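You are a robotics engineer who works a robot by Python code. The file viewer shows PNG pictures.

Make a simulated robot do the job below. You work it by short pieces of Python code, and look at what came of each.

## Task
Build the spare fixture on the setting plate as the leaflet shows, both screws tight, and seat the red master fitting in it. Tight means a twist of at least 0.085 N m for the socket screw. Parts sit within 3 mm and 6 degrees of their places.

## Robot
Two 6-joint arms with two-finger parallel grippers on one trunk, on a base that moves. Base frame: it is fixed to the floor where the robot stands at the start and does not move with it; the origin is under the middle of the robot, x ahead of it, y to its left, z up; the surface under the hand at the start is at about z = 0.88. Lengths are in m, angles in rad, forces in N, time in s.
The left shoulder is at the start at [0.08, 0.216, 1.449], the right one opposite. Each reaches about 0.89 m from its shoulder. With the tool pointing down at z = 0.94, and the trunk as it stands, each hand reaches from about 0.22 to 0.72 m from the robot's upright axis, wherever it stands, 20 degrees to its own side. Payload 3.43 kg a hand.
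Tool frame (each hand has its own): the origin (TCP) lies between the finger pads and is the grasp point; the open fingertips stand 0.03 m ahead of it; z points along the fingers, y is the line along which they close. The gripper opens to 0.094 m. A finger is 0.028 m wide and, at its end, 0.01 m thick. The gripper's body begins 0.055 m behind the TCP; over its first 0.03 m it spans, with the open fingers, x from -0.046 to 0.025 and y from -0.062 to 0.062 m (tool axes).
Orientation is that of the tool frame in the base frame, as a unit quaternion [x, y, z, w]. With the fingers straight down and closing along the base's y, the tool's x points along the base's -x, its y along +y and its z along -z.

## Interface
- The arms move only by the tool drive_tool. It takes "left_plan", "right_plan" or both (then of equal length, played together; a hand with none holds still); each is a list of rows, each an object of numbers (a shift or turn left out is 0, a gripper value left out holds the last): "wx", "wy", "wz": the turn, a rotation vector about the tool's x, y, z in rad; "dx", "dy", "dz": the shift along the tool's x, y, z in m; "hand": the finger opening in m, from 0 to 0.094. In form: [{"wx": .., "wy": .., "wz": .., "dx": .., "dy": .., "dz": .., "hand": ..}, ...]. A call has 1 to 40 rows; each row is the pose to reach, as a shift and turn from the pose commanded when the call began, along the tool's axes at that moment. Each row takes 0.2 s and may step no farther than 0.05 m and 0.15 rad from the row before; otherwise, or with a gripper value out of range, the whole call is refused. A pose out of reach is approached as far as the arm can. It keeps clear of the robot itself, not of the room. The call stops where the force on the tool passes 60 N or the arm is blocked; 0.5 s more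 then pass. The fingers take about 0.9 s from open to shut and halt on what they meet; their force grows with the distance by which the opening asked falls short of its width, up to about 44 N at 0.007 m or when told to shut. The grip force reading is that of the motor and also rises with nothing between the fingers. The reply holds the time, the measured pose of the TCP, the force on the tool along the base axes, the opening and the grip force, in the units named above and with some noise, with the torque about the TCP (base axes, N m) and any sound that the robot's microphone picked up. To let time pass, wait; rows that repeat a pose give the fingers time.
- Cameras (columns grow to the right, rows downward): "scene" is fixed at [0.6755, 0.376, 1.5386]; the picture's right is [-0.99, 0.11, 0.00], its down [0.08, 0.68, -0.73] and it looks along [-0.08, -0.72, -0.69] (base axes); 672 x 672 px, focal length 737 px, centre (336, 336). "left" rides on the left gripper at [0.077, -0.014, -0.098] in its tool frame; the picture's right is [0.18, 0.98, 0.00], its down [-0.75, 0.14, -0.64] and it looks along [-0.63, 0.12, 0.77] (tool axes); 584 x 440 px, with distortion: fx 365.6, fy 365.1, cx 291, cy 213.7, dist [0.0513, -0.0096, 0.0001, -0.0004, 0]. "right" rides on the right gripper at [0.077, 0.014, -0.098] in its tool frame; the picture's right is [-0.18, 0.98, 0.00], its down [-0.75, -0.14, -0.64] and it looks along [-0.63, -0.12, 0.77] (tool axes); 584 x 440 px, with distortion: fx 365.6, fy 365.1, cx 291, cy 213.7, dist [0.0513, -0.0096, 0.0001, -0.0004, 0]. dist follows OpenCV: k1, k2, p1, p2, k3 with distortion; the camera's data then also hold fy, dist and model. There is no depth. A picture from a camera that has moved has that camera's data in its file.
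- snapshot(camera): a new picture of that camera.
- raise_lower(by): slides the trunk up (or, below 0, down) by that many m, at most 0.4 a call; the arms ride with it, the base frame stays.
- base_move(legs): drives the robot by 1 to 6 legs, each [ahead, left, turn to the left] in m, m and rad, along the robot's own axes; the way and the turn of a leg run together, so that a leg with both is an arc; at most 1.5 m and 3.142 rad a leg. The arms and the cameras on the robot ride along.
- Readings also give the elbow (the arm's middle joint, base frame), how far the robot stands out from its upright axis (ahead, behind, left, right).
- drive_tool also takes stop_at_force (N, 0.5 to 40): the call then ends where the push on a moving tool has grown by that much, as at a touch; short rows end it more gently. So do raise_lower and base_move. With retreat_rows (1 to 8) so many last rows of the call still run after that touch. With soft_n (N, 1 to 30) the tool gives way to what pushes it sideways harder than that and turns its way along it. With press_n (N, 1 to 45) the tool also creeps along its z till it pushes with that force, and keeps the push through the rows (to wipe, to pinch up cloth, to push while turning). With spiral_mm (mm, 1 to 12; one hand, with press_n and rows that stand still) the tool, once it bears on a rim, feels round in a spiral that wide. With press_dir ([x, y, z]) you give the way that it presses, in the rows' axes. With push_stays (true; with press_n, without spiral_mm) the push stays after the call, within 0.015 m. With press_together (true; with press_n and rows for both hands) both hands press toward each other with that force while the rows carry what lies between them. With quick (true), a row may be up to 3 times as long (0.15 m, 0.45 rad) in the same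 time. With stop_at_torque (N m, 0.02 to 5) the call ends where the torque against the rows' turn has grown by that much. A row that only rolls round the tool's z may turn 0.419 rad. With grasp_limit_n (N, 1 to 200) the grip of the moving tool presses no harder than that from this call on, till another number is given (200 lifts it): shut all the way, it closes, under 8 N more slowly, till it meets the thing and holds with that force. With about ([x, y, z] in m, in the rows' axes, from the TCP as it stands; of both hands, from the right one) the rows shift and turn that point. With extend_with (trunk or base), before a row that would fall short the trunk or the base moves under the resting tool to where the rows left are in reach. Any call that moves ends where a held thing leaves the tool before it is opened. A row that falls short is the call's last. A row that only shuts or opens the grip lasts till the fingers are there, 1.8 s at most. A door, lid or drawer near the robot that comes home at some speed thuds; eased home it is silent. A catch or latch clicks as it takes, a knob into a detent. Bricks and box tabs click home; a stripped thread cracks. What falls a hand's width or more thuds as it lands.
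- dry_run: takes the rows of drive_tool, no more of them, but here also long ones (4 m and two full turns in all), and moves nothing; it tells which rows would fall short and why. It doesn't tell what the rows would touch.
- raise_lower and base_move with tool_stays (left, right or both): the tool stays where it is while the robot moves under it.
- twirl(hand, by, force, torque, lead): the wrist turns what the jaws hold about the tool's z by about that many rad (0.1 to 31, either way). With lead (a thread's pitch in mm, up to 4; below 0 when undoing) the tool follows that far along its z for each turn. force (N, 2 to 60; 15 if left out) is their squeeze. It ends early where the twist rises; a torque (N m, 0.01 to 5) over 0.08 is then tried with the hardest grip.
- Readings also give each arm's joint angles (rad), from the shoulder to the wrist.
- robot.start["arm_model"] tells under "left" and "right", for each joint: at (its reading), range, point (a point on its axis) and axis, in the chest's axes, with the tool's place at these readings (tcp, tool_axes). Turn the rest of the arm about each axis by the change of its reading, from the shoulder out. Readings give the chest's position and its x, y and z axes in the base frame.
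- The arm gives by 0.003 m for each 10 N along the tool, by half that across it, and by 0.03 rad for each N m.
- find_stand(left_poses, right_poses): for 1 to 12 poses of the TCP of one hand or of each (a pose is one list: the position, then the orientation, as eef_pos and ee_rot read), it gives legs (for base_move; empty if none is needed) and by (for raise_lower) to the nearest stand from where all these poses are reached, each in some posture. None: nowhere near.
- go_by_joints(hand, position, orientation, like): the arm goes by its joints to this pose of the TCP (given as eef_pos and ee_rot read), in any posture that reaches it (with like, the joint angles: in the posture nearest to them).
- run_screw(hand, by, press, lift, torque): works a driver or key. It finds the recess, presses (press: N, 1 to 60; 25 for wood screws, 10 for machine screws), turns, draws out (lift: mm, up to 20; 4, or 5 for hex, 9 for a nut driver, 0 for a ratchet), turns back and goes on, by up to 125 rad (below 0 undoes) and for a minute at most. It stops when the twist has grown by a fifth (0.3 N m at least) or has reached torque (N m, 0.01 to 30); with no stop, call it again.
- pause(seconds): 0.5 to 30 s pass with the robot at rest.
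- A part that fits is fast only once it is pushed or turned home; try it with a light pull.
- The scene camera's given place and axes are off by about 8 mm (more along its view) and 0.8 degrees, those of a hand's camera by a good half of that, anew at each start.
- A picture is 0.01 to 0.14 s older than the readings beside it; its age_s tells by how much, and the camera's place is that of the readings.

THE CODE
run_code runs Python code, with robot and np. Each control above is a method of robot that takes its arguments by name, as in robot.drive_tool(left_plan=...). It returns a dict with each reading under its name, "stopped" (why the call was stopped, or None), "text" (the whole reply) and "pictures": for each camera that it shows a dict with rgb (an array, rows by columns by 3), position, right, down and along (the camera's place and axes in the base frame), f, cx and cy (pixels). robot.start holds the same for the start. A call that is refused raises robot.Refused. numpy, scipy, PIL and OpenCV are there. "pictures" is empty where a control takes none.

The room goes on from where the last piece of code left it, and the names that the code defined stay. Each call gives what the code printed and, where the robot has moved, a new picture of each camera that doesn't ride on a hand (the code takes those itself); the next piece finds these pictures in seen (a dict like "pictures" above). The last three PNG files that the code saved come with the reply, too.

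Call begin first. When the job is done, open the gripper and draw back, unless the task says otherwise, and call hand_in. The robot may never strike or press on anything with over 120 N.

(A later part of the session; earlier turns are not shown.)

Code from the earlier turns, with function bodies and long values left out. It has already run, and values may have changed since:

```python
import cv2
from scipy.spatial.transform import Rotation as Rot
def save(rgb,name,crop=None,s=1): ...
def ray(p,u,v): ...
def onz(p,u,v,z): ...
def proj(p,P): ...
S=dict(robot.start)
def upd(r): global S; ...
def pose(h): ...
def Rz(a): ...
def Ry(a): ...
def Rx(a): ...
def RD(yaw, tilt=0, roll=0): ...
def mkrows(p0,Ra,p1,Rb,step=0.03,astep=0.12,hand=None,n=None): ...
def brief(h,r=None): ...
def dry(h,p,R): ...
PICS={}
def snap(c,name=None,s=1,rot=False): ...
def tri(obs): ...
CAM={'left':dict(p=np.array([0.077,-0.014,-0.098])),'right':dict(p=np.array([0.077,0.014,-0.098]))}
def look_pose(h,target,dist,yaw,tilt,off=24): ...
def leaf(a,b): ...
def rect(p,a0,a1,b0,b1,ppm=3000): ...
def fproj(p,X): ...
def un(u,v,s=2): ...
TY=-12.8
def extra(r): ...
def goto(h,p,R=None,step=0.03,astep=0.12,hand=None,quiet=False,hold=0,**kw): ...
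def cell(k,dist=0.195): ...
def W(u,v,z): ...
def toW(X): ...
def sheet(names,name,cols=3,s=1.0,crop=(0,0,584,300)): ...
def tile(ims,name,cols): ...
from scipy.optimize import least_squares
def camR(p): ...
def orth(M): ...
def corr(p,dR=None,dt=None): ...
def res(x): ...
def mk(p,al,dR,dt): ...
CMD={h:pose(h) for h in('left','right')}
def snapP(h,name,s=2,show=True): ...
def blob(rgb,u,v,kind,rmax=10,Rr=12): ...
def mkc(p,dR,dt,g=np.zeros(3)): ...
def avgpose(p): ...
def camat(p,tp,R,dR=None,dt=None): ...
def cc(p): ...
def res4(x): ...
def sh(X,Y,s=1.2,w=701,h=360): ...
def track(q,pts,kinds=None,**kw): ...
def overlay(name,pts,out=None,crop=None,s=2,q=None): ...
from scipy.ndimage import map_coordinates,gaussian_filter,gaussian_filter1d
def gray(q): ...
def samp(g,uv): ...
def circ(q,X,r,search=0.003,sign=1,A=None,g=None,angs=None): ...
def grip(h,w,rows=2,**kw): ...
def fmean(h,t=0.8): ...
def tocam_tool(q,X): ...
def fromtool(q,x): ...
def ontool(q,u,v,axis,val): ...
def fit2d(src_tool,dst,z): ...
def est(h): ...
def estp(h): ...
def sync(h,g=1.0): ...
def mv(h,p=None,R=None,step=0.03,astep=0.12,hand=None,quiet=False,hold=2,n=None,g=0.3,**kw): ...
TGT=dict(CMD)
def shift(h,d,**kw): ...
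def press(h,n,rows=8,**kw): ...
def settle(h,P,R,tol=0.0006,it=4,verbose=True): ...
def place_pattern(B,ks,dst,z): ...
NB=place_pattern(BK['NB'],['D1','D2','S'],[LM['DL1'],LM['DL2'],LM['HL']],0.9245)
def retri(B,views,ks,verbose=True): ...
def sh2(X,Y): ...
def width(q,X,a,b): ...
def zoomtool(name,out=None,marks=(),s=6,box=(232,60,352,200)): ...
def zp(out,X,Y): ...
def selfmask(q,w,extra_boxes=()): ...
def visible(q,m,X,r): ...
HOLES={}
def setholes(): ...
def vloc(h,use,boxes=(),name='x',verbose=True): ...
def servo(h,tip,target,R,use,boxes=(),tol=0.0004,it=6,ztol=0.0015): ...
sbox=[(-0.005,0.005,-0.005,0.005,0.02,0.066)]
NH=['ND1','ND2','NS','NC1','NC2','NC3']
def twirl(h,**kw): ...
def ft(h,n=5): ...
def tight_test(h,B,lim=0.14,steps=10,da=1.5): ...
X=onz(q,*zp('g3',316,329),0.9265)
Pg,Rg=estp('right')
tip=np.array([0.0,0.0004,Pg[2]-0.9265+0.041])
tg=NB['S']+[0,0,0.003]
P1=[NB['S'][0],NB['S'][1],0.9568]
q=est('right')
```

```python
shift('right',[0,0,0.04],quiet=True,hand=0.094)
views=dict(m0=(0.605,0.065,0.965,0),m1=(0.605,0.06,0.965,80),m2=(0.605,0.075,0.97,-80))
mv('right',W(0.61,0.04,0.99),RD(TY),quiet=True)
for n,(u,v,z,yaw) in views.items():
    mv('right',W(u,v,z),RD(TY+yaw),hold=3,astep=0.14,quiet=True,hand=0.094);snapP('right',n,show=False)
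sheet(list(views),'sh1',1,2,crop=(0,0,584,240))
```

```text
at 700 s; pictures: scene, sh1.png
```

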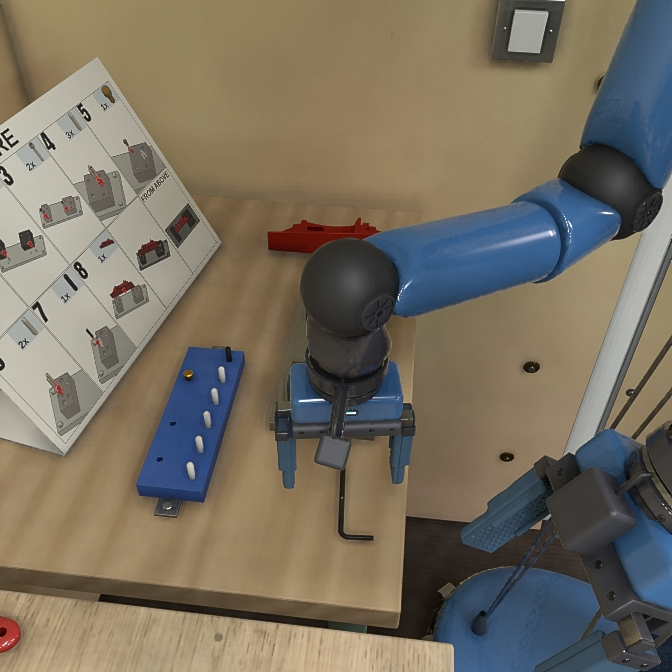

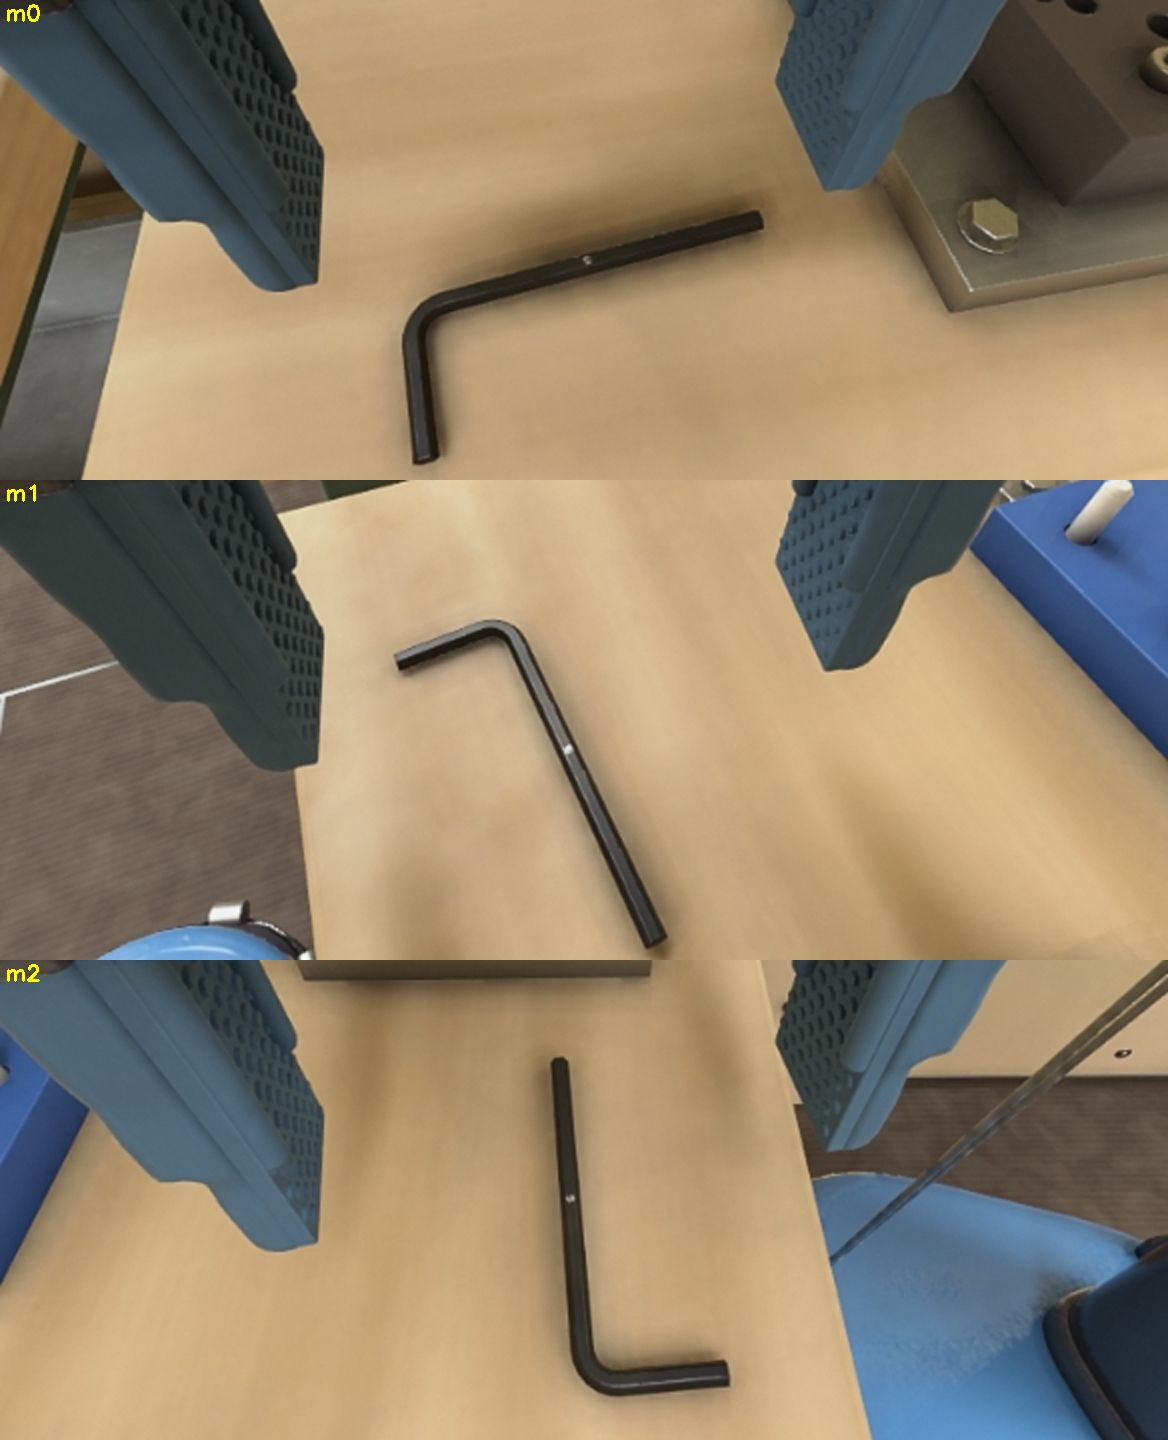

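```python
pk=dict(tip=dict(m0=(761,219),m1=(655,941),m2=(559,1061)),mark=dict(m0=(587,260),m1=(567,749),m2=(570,1198)),end=dict(m0=(426,461),m1=(398,662),m2=(728,1373)),cor=dict(m0=(412,308),m1=(507,620),m2=(584,1386)))
KY={}
for k,d in pk.items():
    X,e=tri([(cc(n),*sh2(*xy)) for n,xy in d.items()]);KY[k]=X;print(k,toW(X),np.round(e*1000,1))
dk=toW(KY['tip']-KY['cor']);print(np.linalg.norm(dk),np.degrees(np.arctan2(dk[1],dk[0])),np.linalg.norm(KY['end']-KY['cor']))
mv('right',W(0.62,-0.1,1.01),RD(TY-20),quiet=True)
mv('right',W(0.70,-0.30,1.04),RD(TY,15))
CMD['left']=pose('left');TGT['left']=CMD['left'];brief('left')
dry('left',W(0.60,0.12,1.03),RD(TY-20,10))
```

```text
tip [0.609  0.0156 0.8824] [0.5 0.7 0.3]
mark [0.6055 0.0625 0.8847] [0.6 0.6 0.4]
end [0.5694 0.1047 0.882 ] [0.5 1.1 0.7]
cor [0.6026 0.1068 0.8822] [0.2 0.7 0.5]
0.09149362482508025 -85.96930393057886 0.03325216777207357
right t=705.0 p [ 0.6159 -0.4472  1.0391] ypr [-12.6 -14.8  -0.1] F [-0.4, 0.1, 0.0] T [0.0, -0.02, -0.03] w 0.0938 gf 0.0 stop: None
left t=705.0 p [0.5203 0.1665 1.1126] ypr [ -0.04 -35.38   0.13] F [-0.6, -0.3, 0.6] T [0.0, 0.02, 0.0] w 0.0943 gf 0.1 stop: None
every row is in reach
at 705 s; pictures: scene
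```

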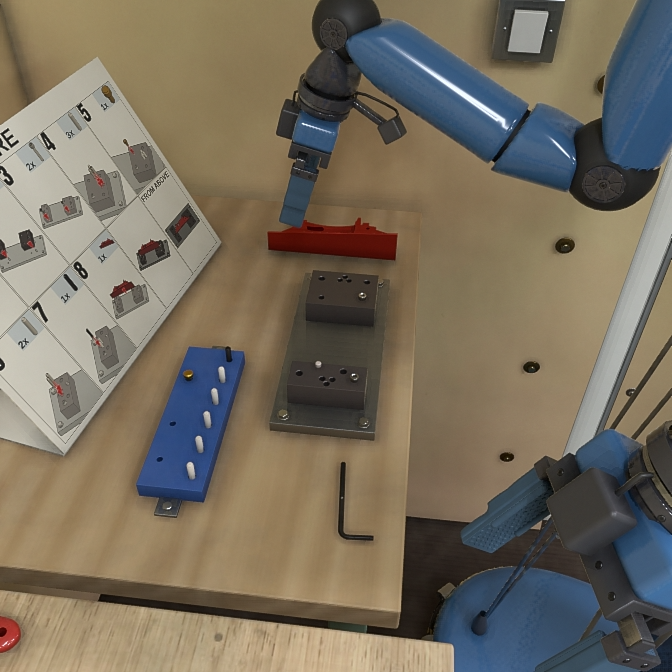

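```python
mv('left',W(0.60,0.12,1.04),RD(TY-20,10))
views=[(0.635,-0.07,1.0,-30),(0.635,-0.07,0.98,-90),(0.635,-0.07,0.98,-150),(0.635,-0.07,1.02,-90),(0.635,-0.07,0.975,-30),(0.635,-0.07,0.98,30),(0.635,-0.07,0.98,90),(0.635,-0.07,1.02,90),(0.62,-0.05,1.0,0)]
ln=[]
for i,(u,v,z,yaw) in enumerate(views):
    mv('left',W(u,v,z),RD(TY+yaw),hold=3,astep=0.14,quiet=True);snapP('left','L%d'%i,show=False);ln.append('L%d'%i)
Ms=Rot.from_matrix([PICS[n]['tR'].T@camR(PICS[n]) for n in ln]);Mg=Ms.mean()
ts=np.array([PICS[n]['tR'].T@(PICS[n]['position']-PICS[n]['tp']) for n in ln]);print(ts.mean(0),ts.std(0))
CAM['left'].update(Rg=Mg.as_matrix(),tg=ts.mean(0),dR=np.eye(3),dt=np.zeros(3))
ims=[]
for n in ln:
    q=cc(n);a=q['rgb'].copy()
    for k in NH:
        u,v=fproj(q,HOLES[k][0])[0];cv2.drawMarker(a,(int(round(u)),int(round(v))),(0,255,0),cv2.MARKER_CROSS,5,1)
    ims.append(a[:250,80:504][::-1,::-1])
tile(ims,'t',3)
```

```text
left t=707.4 p [ 0.6108 -0.019   1.0402] ypr [-32.75 -10.09  -0.15] F [-0.2, 0.6, -0.3] T [0.0, 0.01, 0.02] w 0.0943 gf 0.0 stop: None
[ 0.0766 -0.0142 -0.097 ] [0.001  0.0007 0.0006]
at 728 s; pictures: scene, t.png
```

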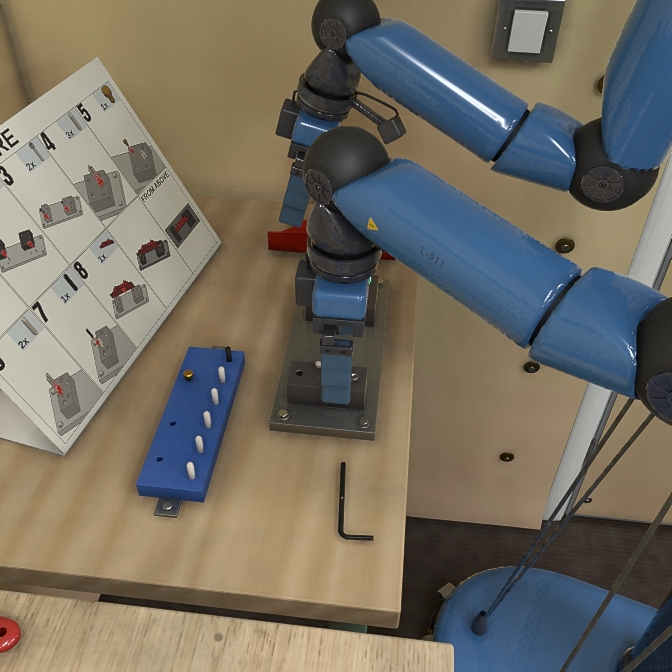

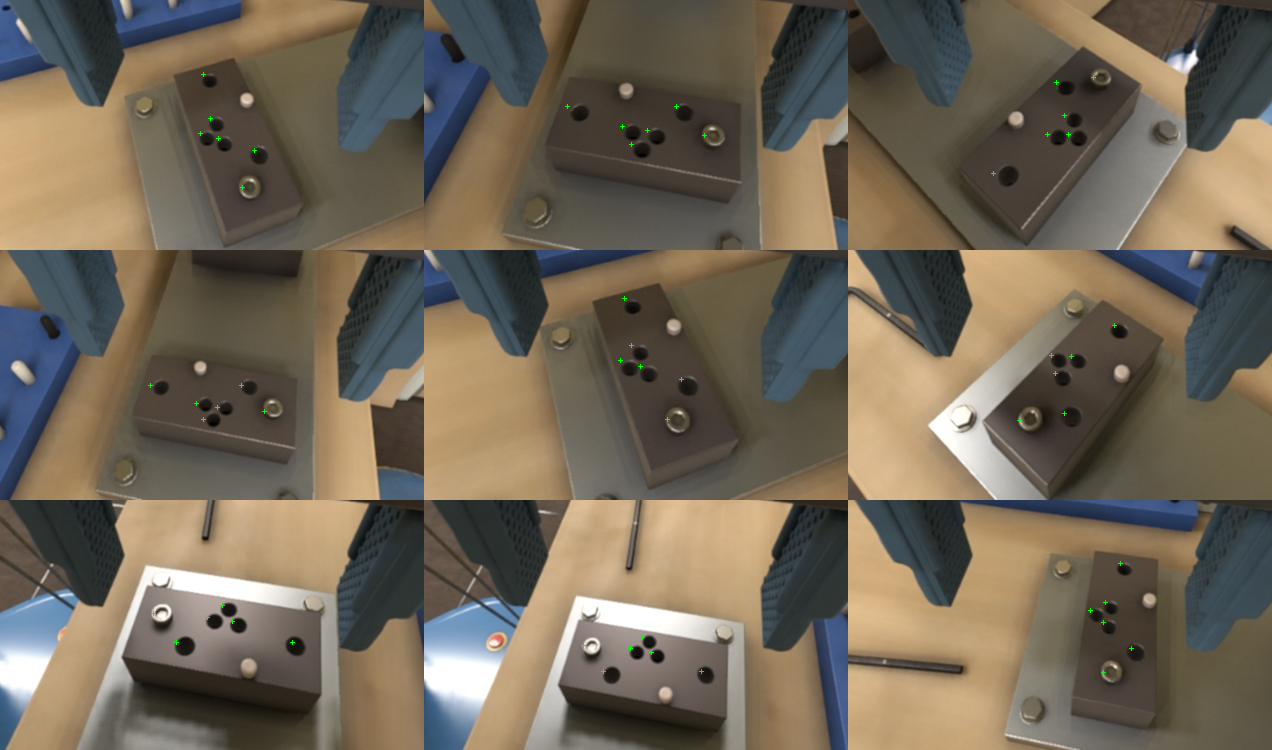

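```python
ks=['ND1','ND2','NC1','NC2','NC3'];OL=[]
for n in ln:
    q=cc(n);g=np.log(gaussian_filter(gray(q),0.6)+12)
    th=np.linspace(0,6.28,24,endpoint=False);E=np.stack([np.cos(th),np.sin(th),0*th],1)
    best=None
    for a in np.arange(-0.009,0.009,0.0005):
        for b in np.arange(-0.009,0.009,0.0005):
            s_=0
            for k in ks:
                X,r=HOLES[k];X=X+[a,b,0]
                s_+=np.tanh((samp(g,fproj(q,X+E*(r+0.0008)))-samp(g,fproj(q,X+E*(r-0.0008))))/0.4).mean()
            if best is None or s_>best[0]: best=(s_,a,b)
    for k in ks:
        X,r=HOLES[k];Y,rr,e=circ(q,X+[best[1],best[2],0],r,search=0.0012,g=g);OL.append((n,k,*fproj(q,Y)[0]))
APL={n:avgpose(PICS[n]) for n in ln}
def res5(x):
    dR=Rot.from_rotvec(x[:3]).as_matrix();dt=x[3:6];off=x[6:9];D=x[9:].reshape(-1,6);r=[]
    for n,d in zip(ln,D):
        q=camat(PICS[n],APL[n][0]+d[:3]+off,Rot.from_rotvec(d[3:]).as_matrix()@APL[n][1],dR,dt)
        ob=[o for o in OL if o[0]==n]
        r.append(((fproj(q,[HOLES[o[1]][0] for o in ob])-np.array([o[2:4] for o in ob]))/0.3).ravel())
    return np.concatenate(r+[(D[:,:3]/0.0005).ravel(),(D[:,3:]/0.001).ravel(),x[:3]/0.005,x[3:6]/0.003,off/0.002])
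s5=least_squares(res5,np.zeros(9+6*len(ln)),x_scale=1e-3,loss='soft_l1')
cov=np.linalg.inv(s5.jac.T@s5.jac);print(s5.fun.std(),np.degrees(s5.x[:3]),s5.x[3:6],'off',toW(s5.x[6:9]),np.sqrt(np.diag(cov))[:9]*1000)
CAM['left'].update(dR=Rot.from_rotvec(s5.x[:3]).as_matrix(),dt=s5.x[3:6]);OFFL=s5.x[6:9].copy()
print(np.round(s5.x[9:].reshape(-1,6)*1000,1))
```

```text
0.4882853865410592 [0.2355 0.2504 0.0702] [ 0.0018  0.003  -0.0077] off [ 0.0007 -0.0004  0.0016] [4.1159 3.9093 2.1551 0.666  0.8214 2.8512 0.2009 0.2233 2.7984]
[[-0.1 -0.8 -0.  -0.1  0.1  0.1]
 [ 0.  -0.2  0.2 -0.1  0.  -0. ]
 [ 0.1 -0.   0.1 -0.1 -0.  -0. ]
 [ 0.2  1.  -0.6  0.2 -0.1  0. ]
 [ 0.3 -0.   0.3  0.  -0.   0.1]
 [-0.2 -0.1 -0.7 -0.   0.2 -0.1]
 [ 0.1 -0.1  0.2 -0.  -0.  -0. ]
 [-0.2  0.9  0.2  0.2  0.1 -0. ]
 [-0.2 -0.1  0.  -0.   0.1  0.1]]
at 728 s; pictures: none, as the robot has not moved
```

```python
kd=(KY['tip']-KY['cor']);kd[2]=0;kd/=np.linalg.norm(kd)
kyaw=np.degrees(np.arctan2(-kd[1],-kd[0]));print(kyaw-TY)
KG=KY['tip']-kd*0.019;KG[2]=0.8823
mv('left',W(0.61,0.02,0.99),RD(kyaw-30),quiet=True,hand=0.025)
mv('left',KG+[0,0,0.045],RD(kyaw),hand=0.025);settle('left',KG+[0,0,0.045],RD(kyaw),it=2,tol=0.001)
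snapP('left','n1',show=False);q=cc('n1')
w=S['left_grip_width']
zoomtool('n1',marks=[KY['tip'],KY['mark'],KY['cor'],KY['end']]+[fromtool(q,[x,y*w/2,0.03]) for x in(-0.014,0.014) for y in(-1,1)],box=(192,30,392,270),s=4);
```

```text
94.03069606942114
left t=731.7 p [ 0.5999 -0.1011  0.9287] ypr [81.56  0.07 -0.09] F [0.3, 0.3, 0.4] T [-0.03, 0.0, -0.01] w 0.0252 gf 0.0 stop: None
  err mm [ 0.54  0.4  -1.04] deg [ 0.12  0.02 -0.31]
at 732 s; pictures: scene, n1.png
```

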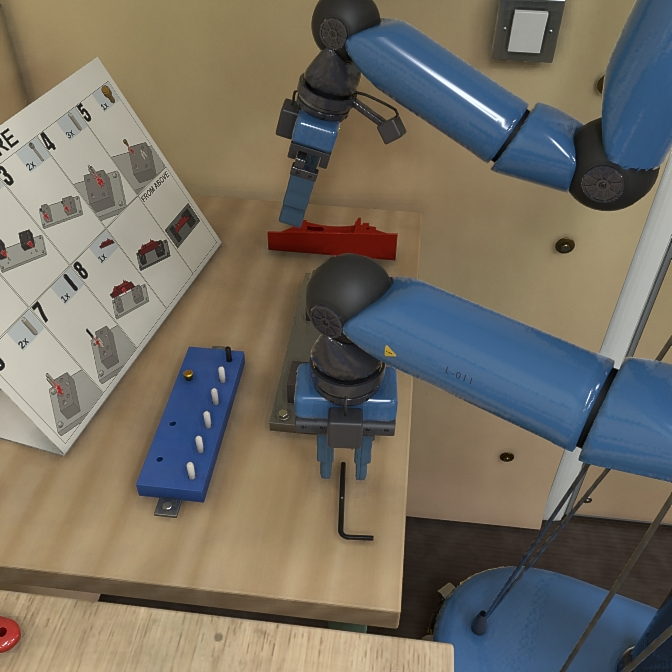

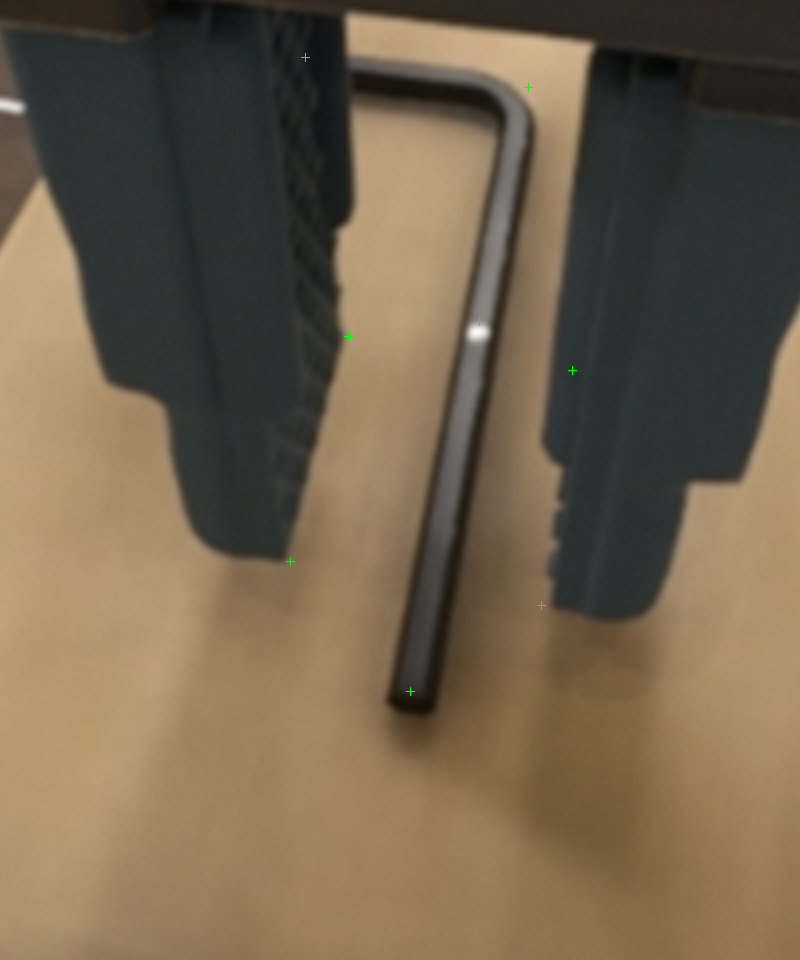

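```python
mv('left',[KG[0],KG[1],0.916],step=0.004,quiet=True)
r=mv('left',[KG[0],KG[1],0.904],step=0.001,stop_at_force=3,hold=0)
print(fmean('left'),toW(estp('left')[0]))
shift('left',[0,0,0.0005],g=0)
print(fmean('left'),toW(estp('left')[0]))
grip('left',0.0)
PKL,RKL=estp('left');print(toW(PKL))
snapP('left','n2',show=False);zoomtool('n2',box=(192,30,392,290),s=4)
shift('left',[0,0,0.03],step=0.004,g=0)
snapP('left','n3',show=False);zoomtool('n3',box=(192,30,392,290),s=4);
```

```text
left t=735.2 p [ 0.6023 -0.0998  0.9097] ypr [81.4  0.   0. ] F [-0.6, 0.0, 1.6] T [0.03, 0.02, 0.01] w 0.0253 gf 0.9 stop: stopped in row 10 (left hand): the force on the tool changed by as much as was asked; the commanded pose now lies on the row's line, as far along as the tool got
   >> stopped in row 10 (left hand): the force on the tool changed by as much as was asked; the commanded pose now lies on the row's line, as far along as the tool got
[-0.62  0.26  0.7 ] [0.6089 0.0348 0.9096]
left t=736.7 p [ 0.601  -0.0995  0.9108] ypr [81.4   0.07 -0.09] F [-0.6, -1.1, 0.5] T [-0.01, -0.01, 0.02] w 0.0252 gf 0.1 stop: None
[ 0.    0.04 -0.15] [0.6076 0.0359 0.9107]
left t=738.5 p [ 0.601  -0.0994  0.9103] ypr [80.83  0.16 -0.01] F [0.2, 0.4, -0.1] T [0.0, -0.01, -0.02] w 0.0043 gf 44.0 stop: None
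[0.6077 0.0356 0.911 ]
left t=740.7 p [ 0.6009 -0.1024  0.9398] ypr [80.83  0.16 -0.01] F [-0.2, -0.2, 0.0] T [0.0, 0.01, 0.04] w 0.0043 gf 44.0 stop: None
at 741 s; pictures: scene, n2.png, n3.png
```

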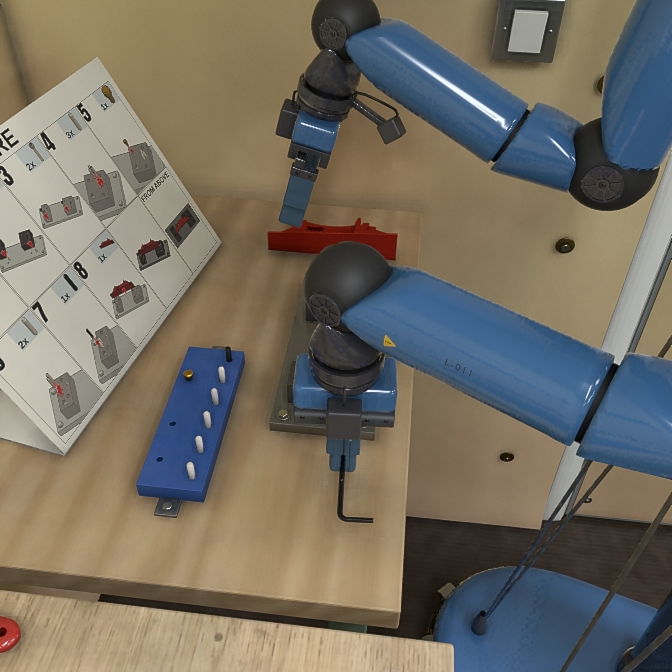

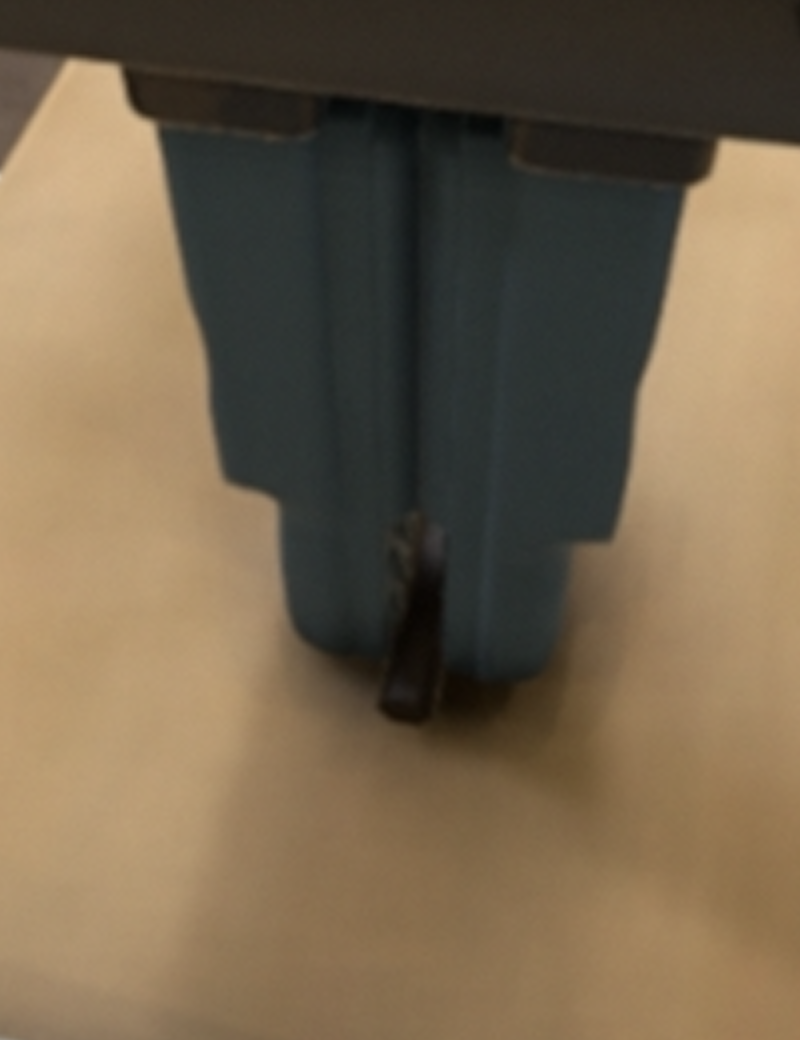

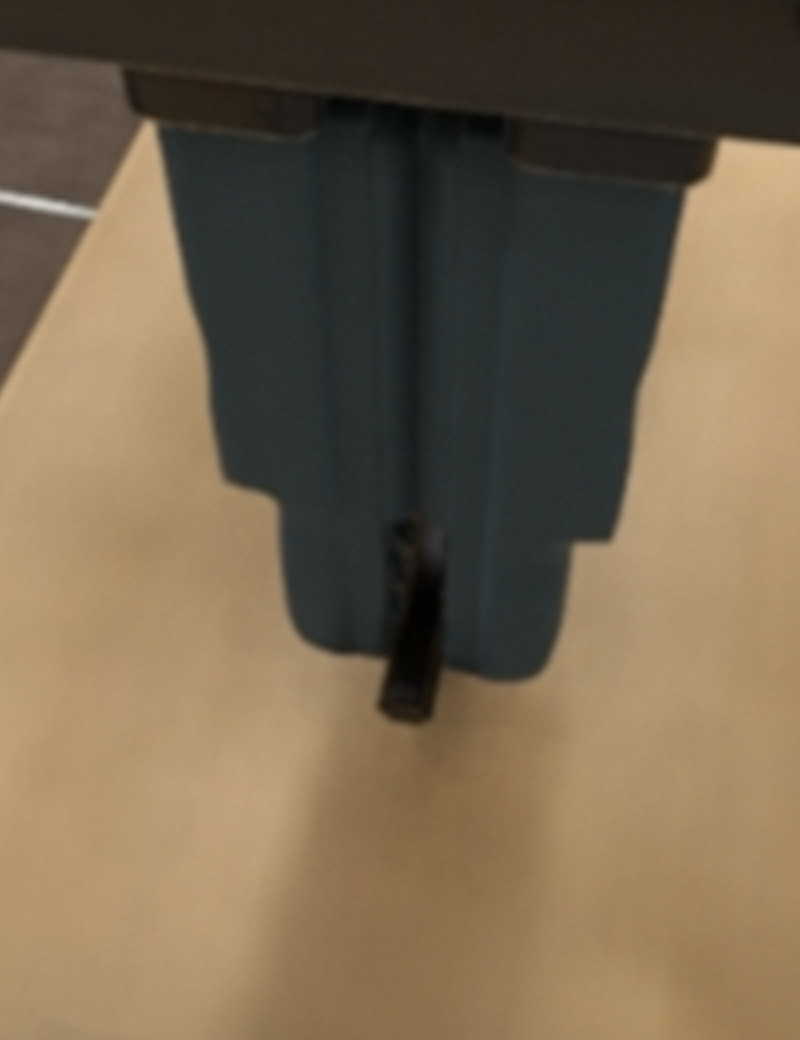

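```python
kL={k:RKL.T@(X-PKL-OFFL*[1,1,0]) for k,X in KY.items()};print(kL)
RL=RD(TY-90,45)
KC=W(0.62,-0.02,1.05)
kcL=np.array([-0.0715,0,0.0285])
PL=KC-RL@kcL
zR=RL[:,0];xR=-RL[:,1];RR=np.stack([xR,np.cross(zR,xR),zR],1)
PR=KC-0.003*zR
print(toW(PL),toW(PR))
shift('left',[0,0,0.06],quiet=True,step=0.015)
mv('left',W(0.62,0.06,1.01),RD(TY+0),astep=0.1,quiet=True)
mv('left',W(0.62,0.06,1.01),RD(TY-60),astep=0.1,quiet=True)
dry('left',PL,RL)
dry('right',PR-0.05*zR,RR)
```

```text
{'tip': array([0.0196, 0.0007, 0.0286]), 'mark': array([-0.0275,  0.0012,  0.0263]), 'end': array([-0.0719,  0.0345,  0.0288]), 'cor': array([-0.0719,  0.0012,  0.0286])}
[0.62   0.0507 1.0196] [ 0.62   -0.0221  1.0521]
every row is in reach
every row is in reach
at 749 s; pictures: scene
```

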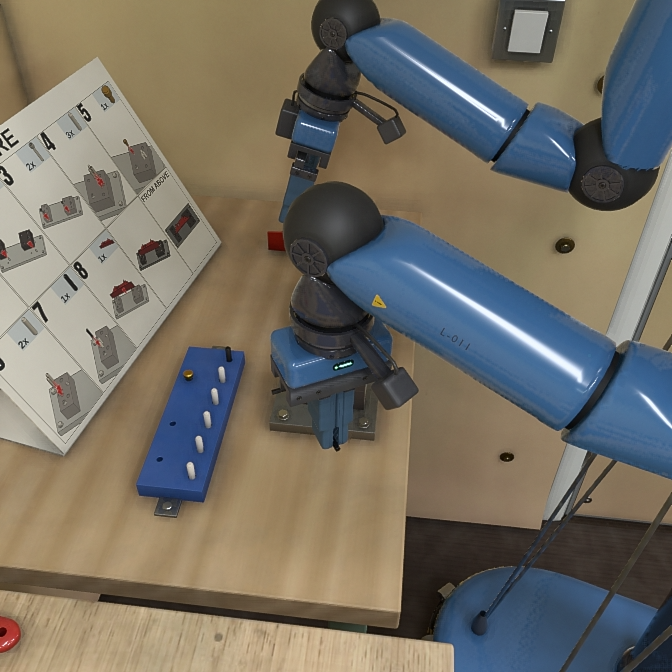

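```python
mv('left',PL,RL,astep=0.1);settle('left',PL,RL,it=2,tol=0.001)
mv('right',PR-0.09*zR+[0,0,-0.02],RR,hand=0.04,astep=0.1)
mv('right',PR-0.05*zR,RR);settle('right',PR-0.05*zR,RR,it=2,tol=0.001)
Pl,Rl=estp('left');Pl=Pl+OFFL*[1,1,0]
kW={k:Pl+Rl@(x*[1,1,1]-[0,0.001,0]) for k,x in kL.items()}
snapP('right','o1',show=False);zoomtool('o1',marks=list(kW.values()),box=(172,0,412,260),s=4)
snapP('left','o1l',s=2)
```

```text
left t=751.5 p [ 0.6152 -0.0882  1.0194] ypr [-102.86  -45.02    0.05] F [0.0, -0.4, -0.3] T [0.05, -0.02, 0.01] w 0.0043 gf 44.3 stop: None
  err mm [-0.27 -0.05 -0.11] deg [ 0.09 -0.01 -0.02]
right t=754.1 p [ 0.5873 -0.222   1.099 ] ypr [-12.73   0.17  44.95] F [0.1, -0.4, -0.2] T [0.01, 0.0, 0.01] w 0.0399 gf 0.0 stop: None
right t=755.4 p [ 0.5906 -0.1926  1.0847] ypr [-12.73   0.17  44.95] F [-0.3, -0.1, -0.9] T [0.01, -0.03, -0.03] w 0.0399 gf 0.1 stop: None
  err mm [1.42 0.16 3.12] deg [ 0.07 -0.14 -0.09]
  err mm [-0.48  0.5  -0.13] deg [-0.   -0.12 -0.03]
at 756 s; pictures: scene, o1.png, o1l.png
```

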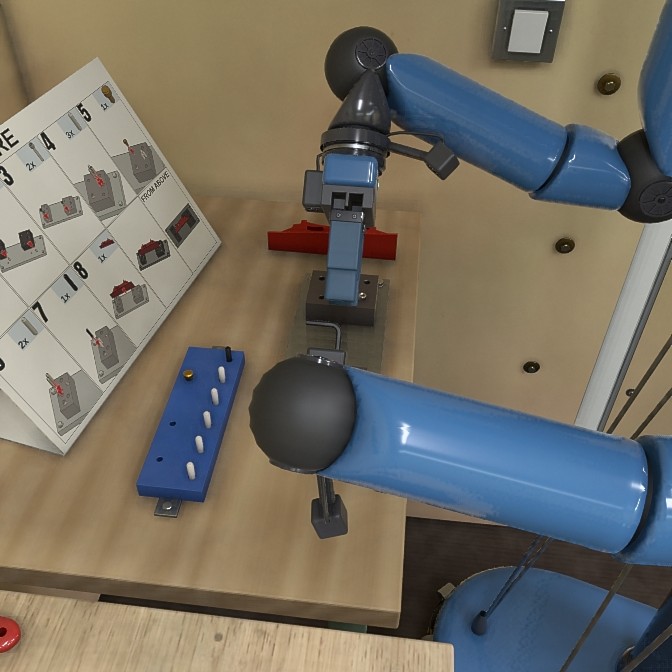

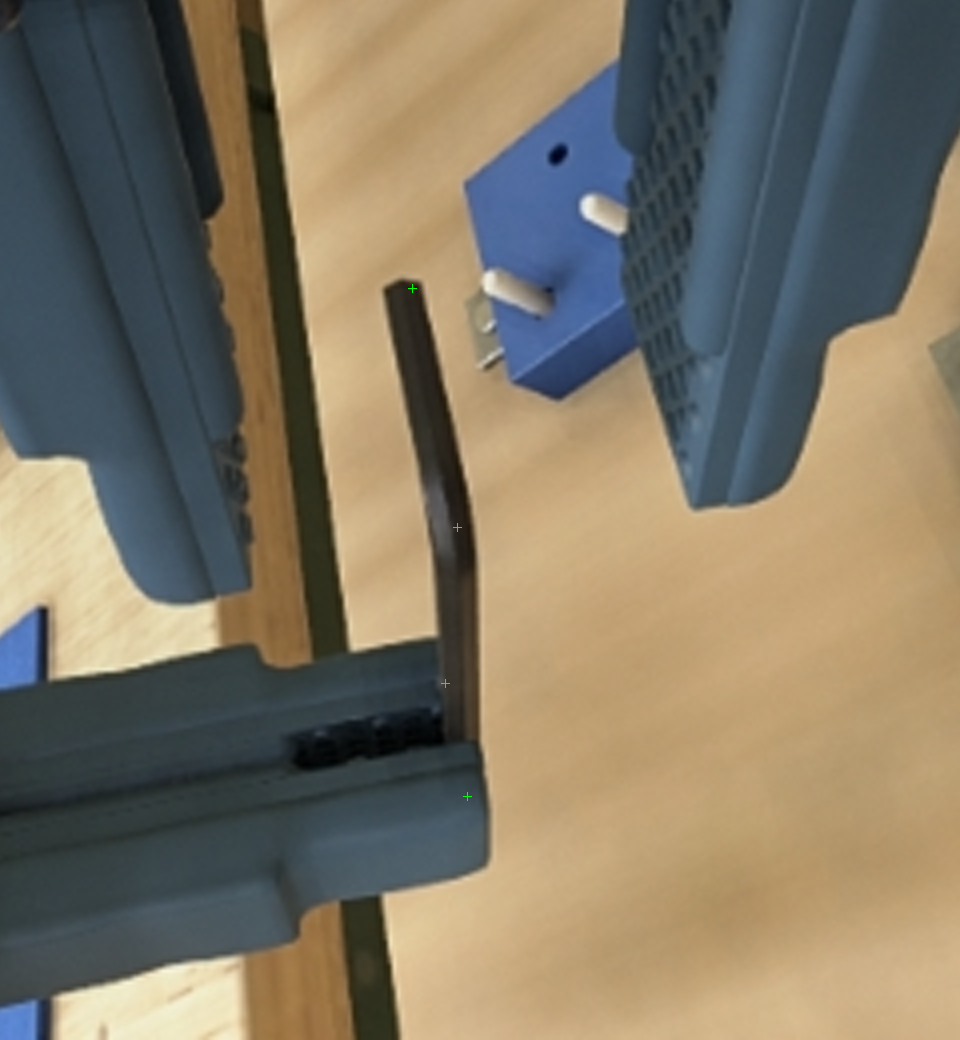

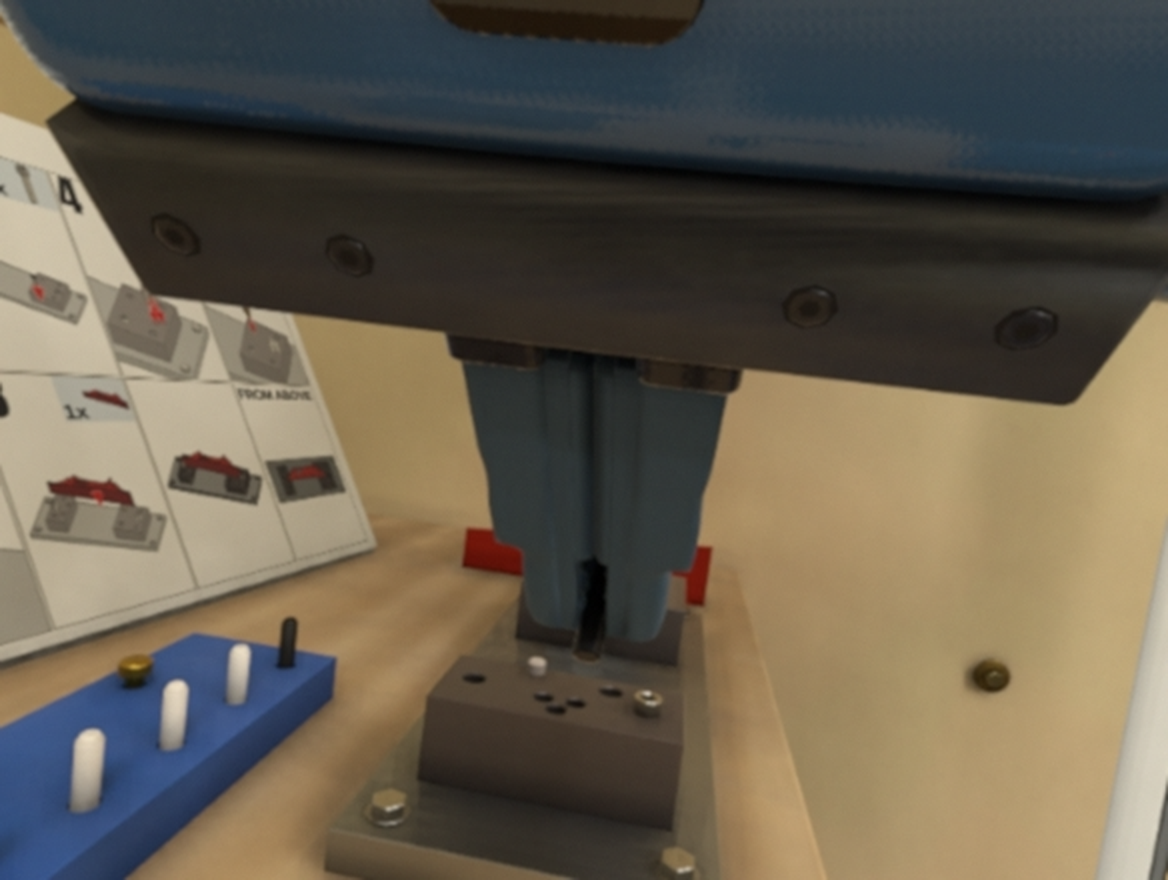

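```python
q=cc('o1')
for k in kW: print(k,tocam_tool(q,kW[k])*1000)
print(ontool(q,*zp('o1',451,527),0,0.0)*1000,ontool(q,*zp('o1',461,720),0,0.0)*1000,ontool(q,*zp('o1',404,288),2,0.053)*1000)
PR2=PR+RR[:,1]*0.0005
mv('right',PR2,RR,step=0.005,stop_at_force=4,hand=0.025);settle('right',PR2,RR,it=2,tol=0.0007)
snapP('right','o2',show=False);q=cc('o2');zoomtool('o2',marks=[fromtool(q,[0,0,z]) for z in (0.003,0.02,0.04,0.06)],box=(172,0,412,280),s=4);
```

```text
tip [ -0.1921  -0.1316 144.4216]
mark [-0.6172  2.1981 97.3643]
end [-33.857   -0.301   52.9155]
cor [-0.6052 -0.1484 52.9289]
[ 0.      0.58   51.5809] [  0.       0.3136 110.5072] [-34.1003   0.6391  53.    ]
right t=758.8 p [ 0.5992 -0.1575  1.0516] ypr [-12.77   0.05  44.82] F [0.1, -0.3, 0.0] T [0.0, 0.01, 0.0] w 0.0249 gf 0.0 stop: None
  err mm [ 0.18 -0.29  1.14] deg [ 0.17 -0.07 -0.02]
at 759 s; pictures: scene, o2.png
```

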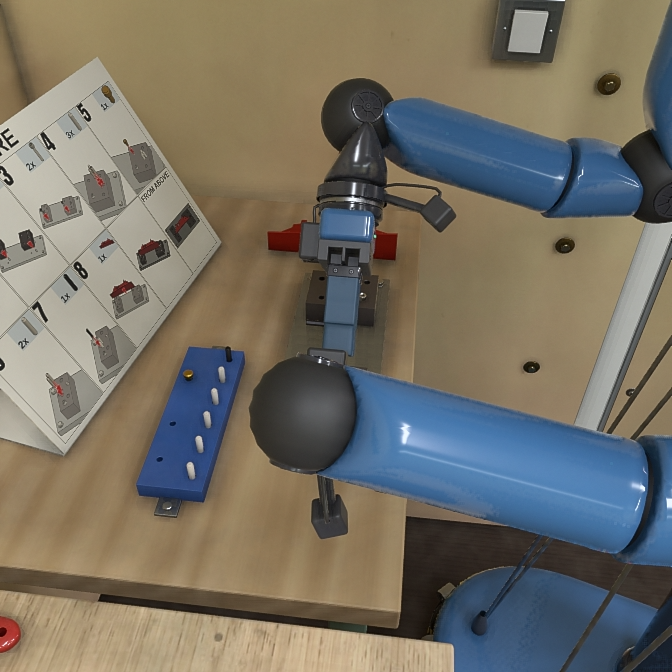

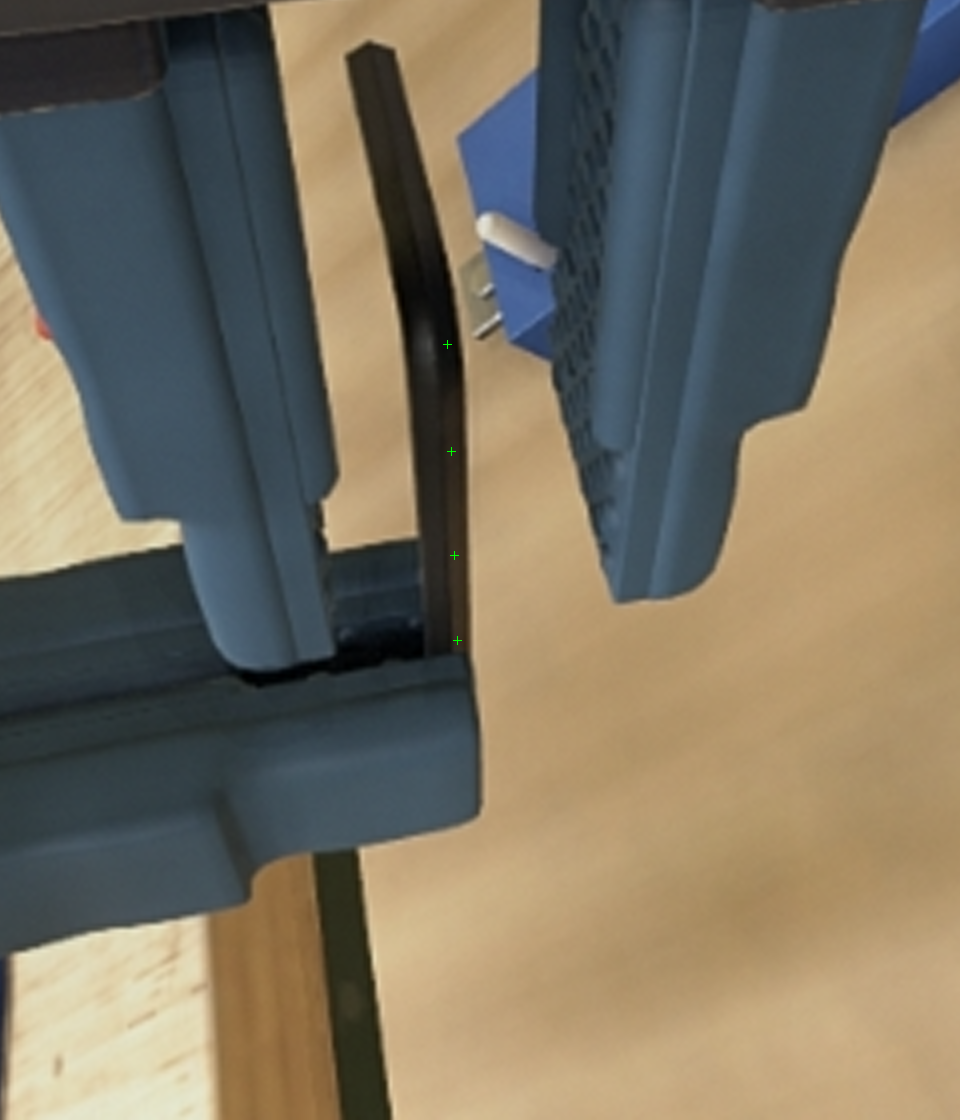

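```python
print(ontool(q,*zp('o2',434,345),0,0.0)*1000,ontool(q,*zp('o2',446,630),0,0.0)*1000)
mv('right',CMD['right'][0]+RR[:,1]*0.001,RR,g=0)
grip('right',0.0,grasp_limit_n=200)
brief('left')
HP=dict(L=estp('left'),R=estp('right'))
snapP('right','o3',show=False);q=cc('o3');zoomtool('o3',marks=[fromtool(q,[0,0,z]) for z in (0.003,0.02,0.04,0.06)],box=(172,0,412,280),s=4);
if S['right_grip_width']>0.002:
    grip('left',0.03)
    mv('left',PL-0.05*RL[:,2],RL,step=0.01)
    brief('right')
    snapP('right','o4',show=False);q=cc('o4');zoomtool('o4',marks=[fromtool(q,[0,0,z]) for z in (0.04,0.06,0.0945)],box=(232,30,352,200),s=6);
    snapP('left','o4l',s=2)
```

```text
[0.     1.0855 2.9153] [ 0.      1.2615 56.9669]
right t=759.5 p [ 0.5994 -0.1572  1.0526] ypr [-12.77   0.05  44.82] F [0.5, 0.3, -0.9] T [-0.02, 0.0, -0.03] w 0.0249 gf 0.1 stop: None
right t=760.7 p [ 0.5996 -0.1573  1.0522] ypr [-12.77   0.05  44.82] F [0.1, -0.2, -0.4] T [-0.03, -0.01, -0.03] w 0.0077 gf 44.1 stop: None
left t=760.7 p [ 0.6149 -0.088   1.0193] ypr [-102.74  -44.99    0.01] F [0.6, 0.5, 0.1] T [0.02, -0.04, 0.02] w 0.0043 gf 44.6 stop: None
left t=761.9 p [ 0.6151 -0.088   1.019 ] ypr [-102.74  -44.99    0.01] F [0.0, 0.9, 0.5] T [0.0, -0.01, 0.03] w 0.0303 gf 0.0 stop: None
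left t=763.5 p [ 0.6234 -0.0521  1.0564] ypr [-102.74  -44.99    0.01] F [0.1, -0.2, 0.4] T [-0.01, -0.02, 0.02] w 0.0303 gf 0.2 stop: None
right t=763.5 p [ 0.5996 -0.1573  1.0522] ypr [-12.77   0.05  44.82] F [-0.1, 0.7, 0.0] T [0.01, 0.01, -0.01] w 0.0077 gf 43.5 stop: None
at 764 s; pictures: scene, o3.png, o4.png, o4l.png
```

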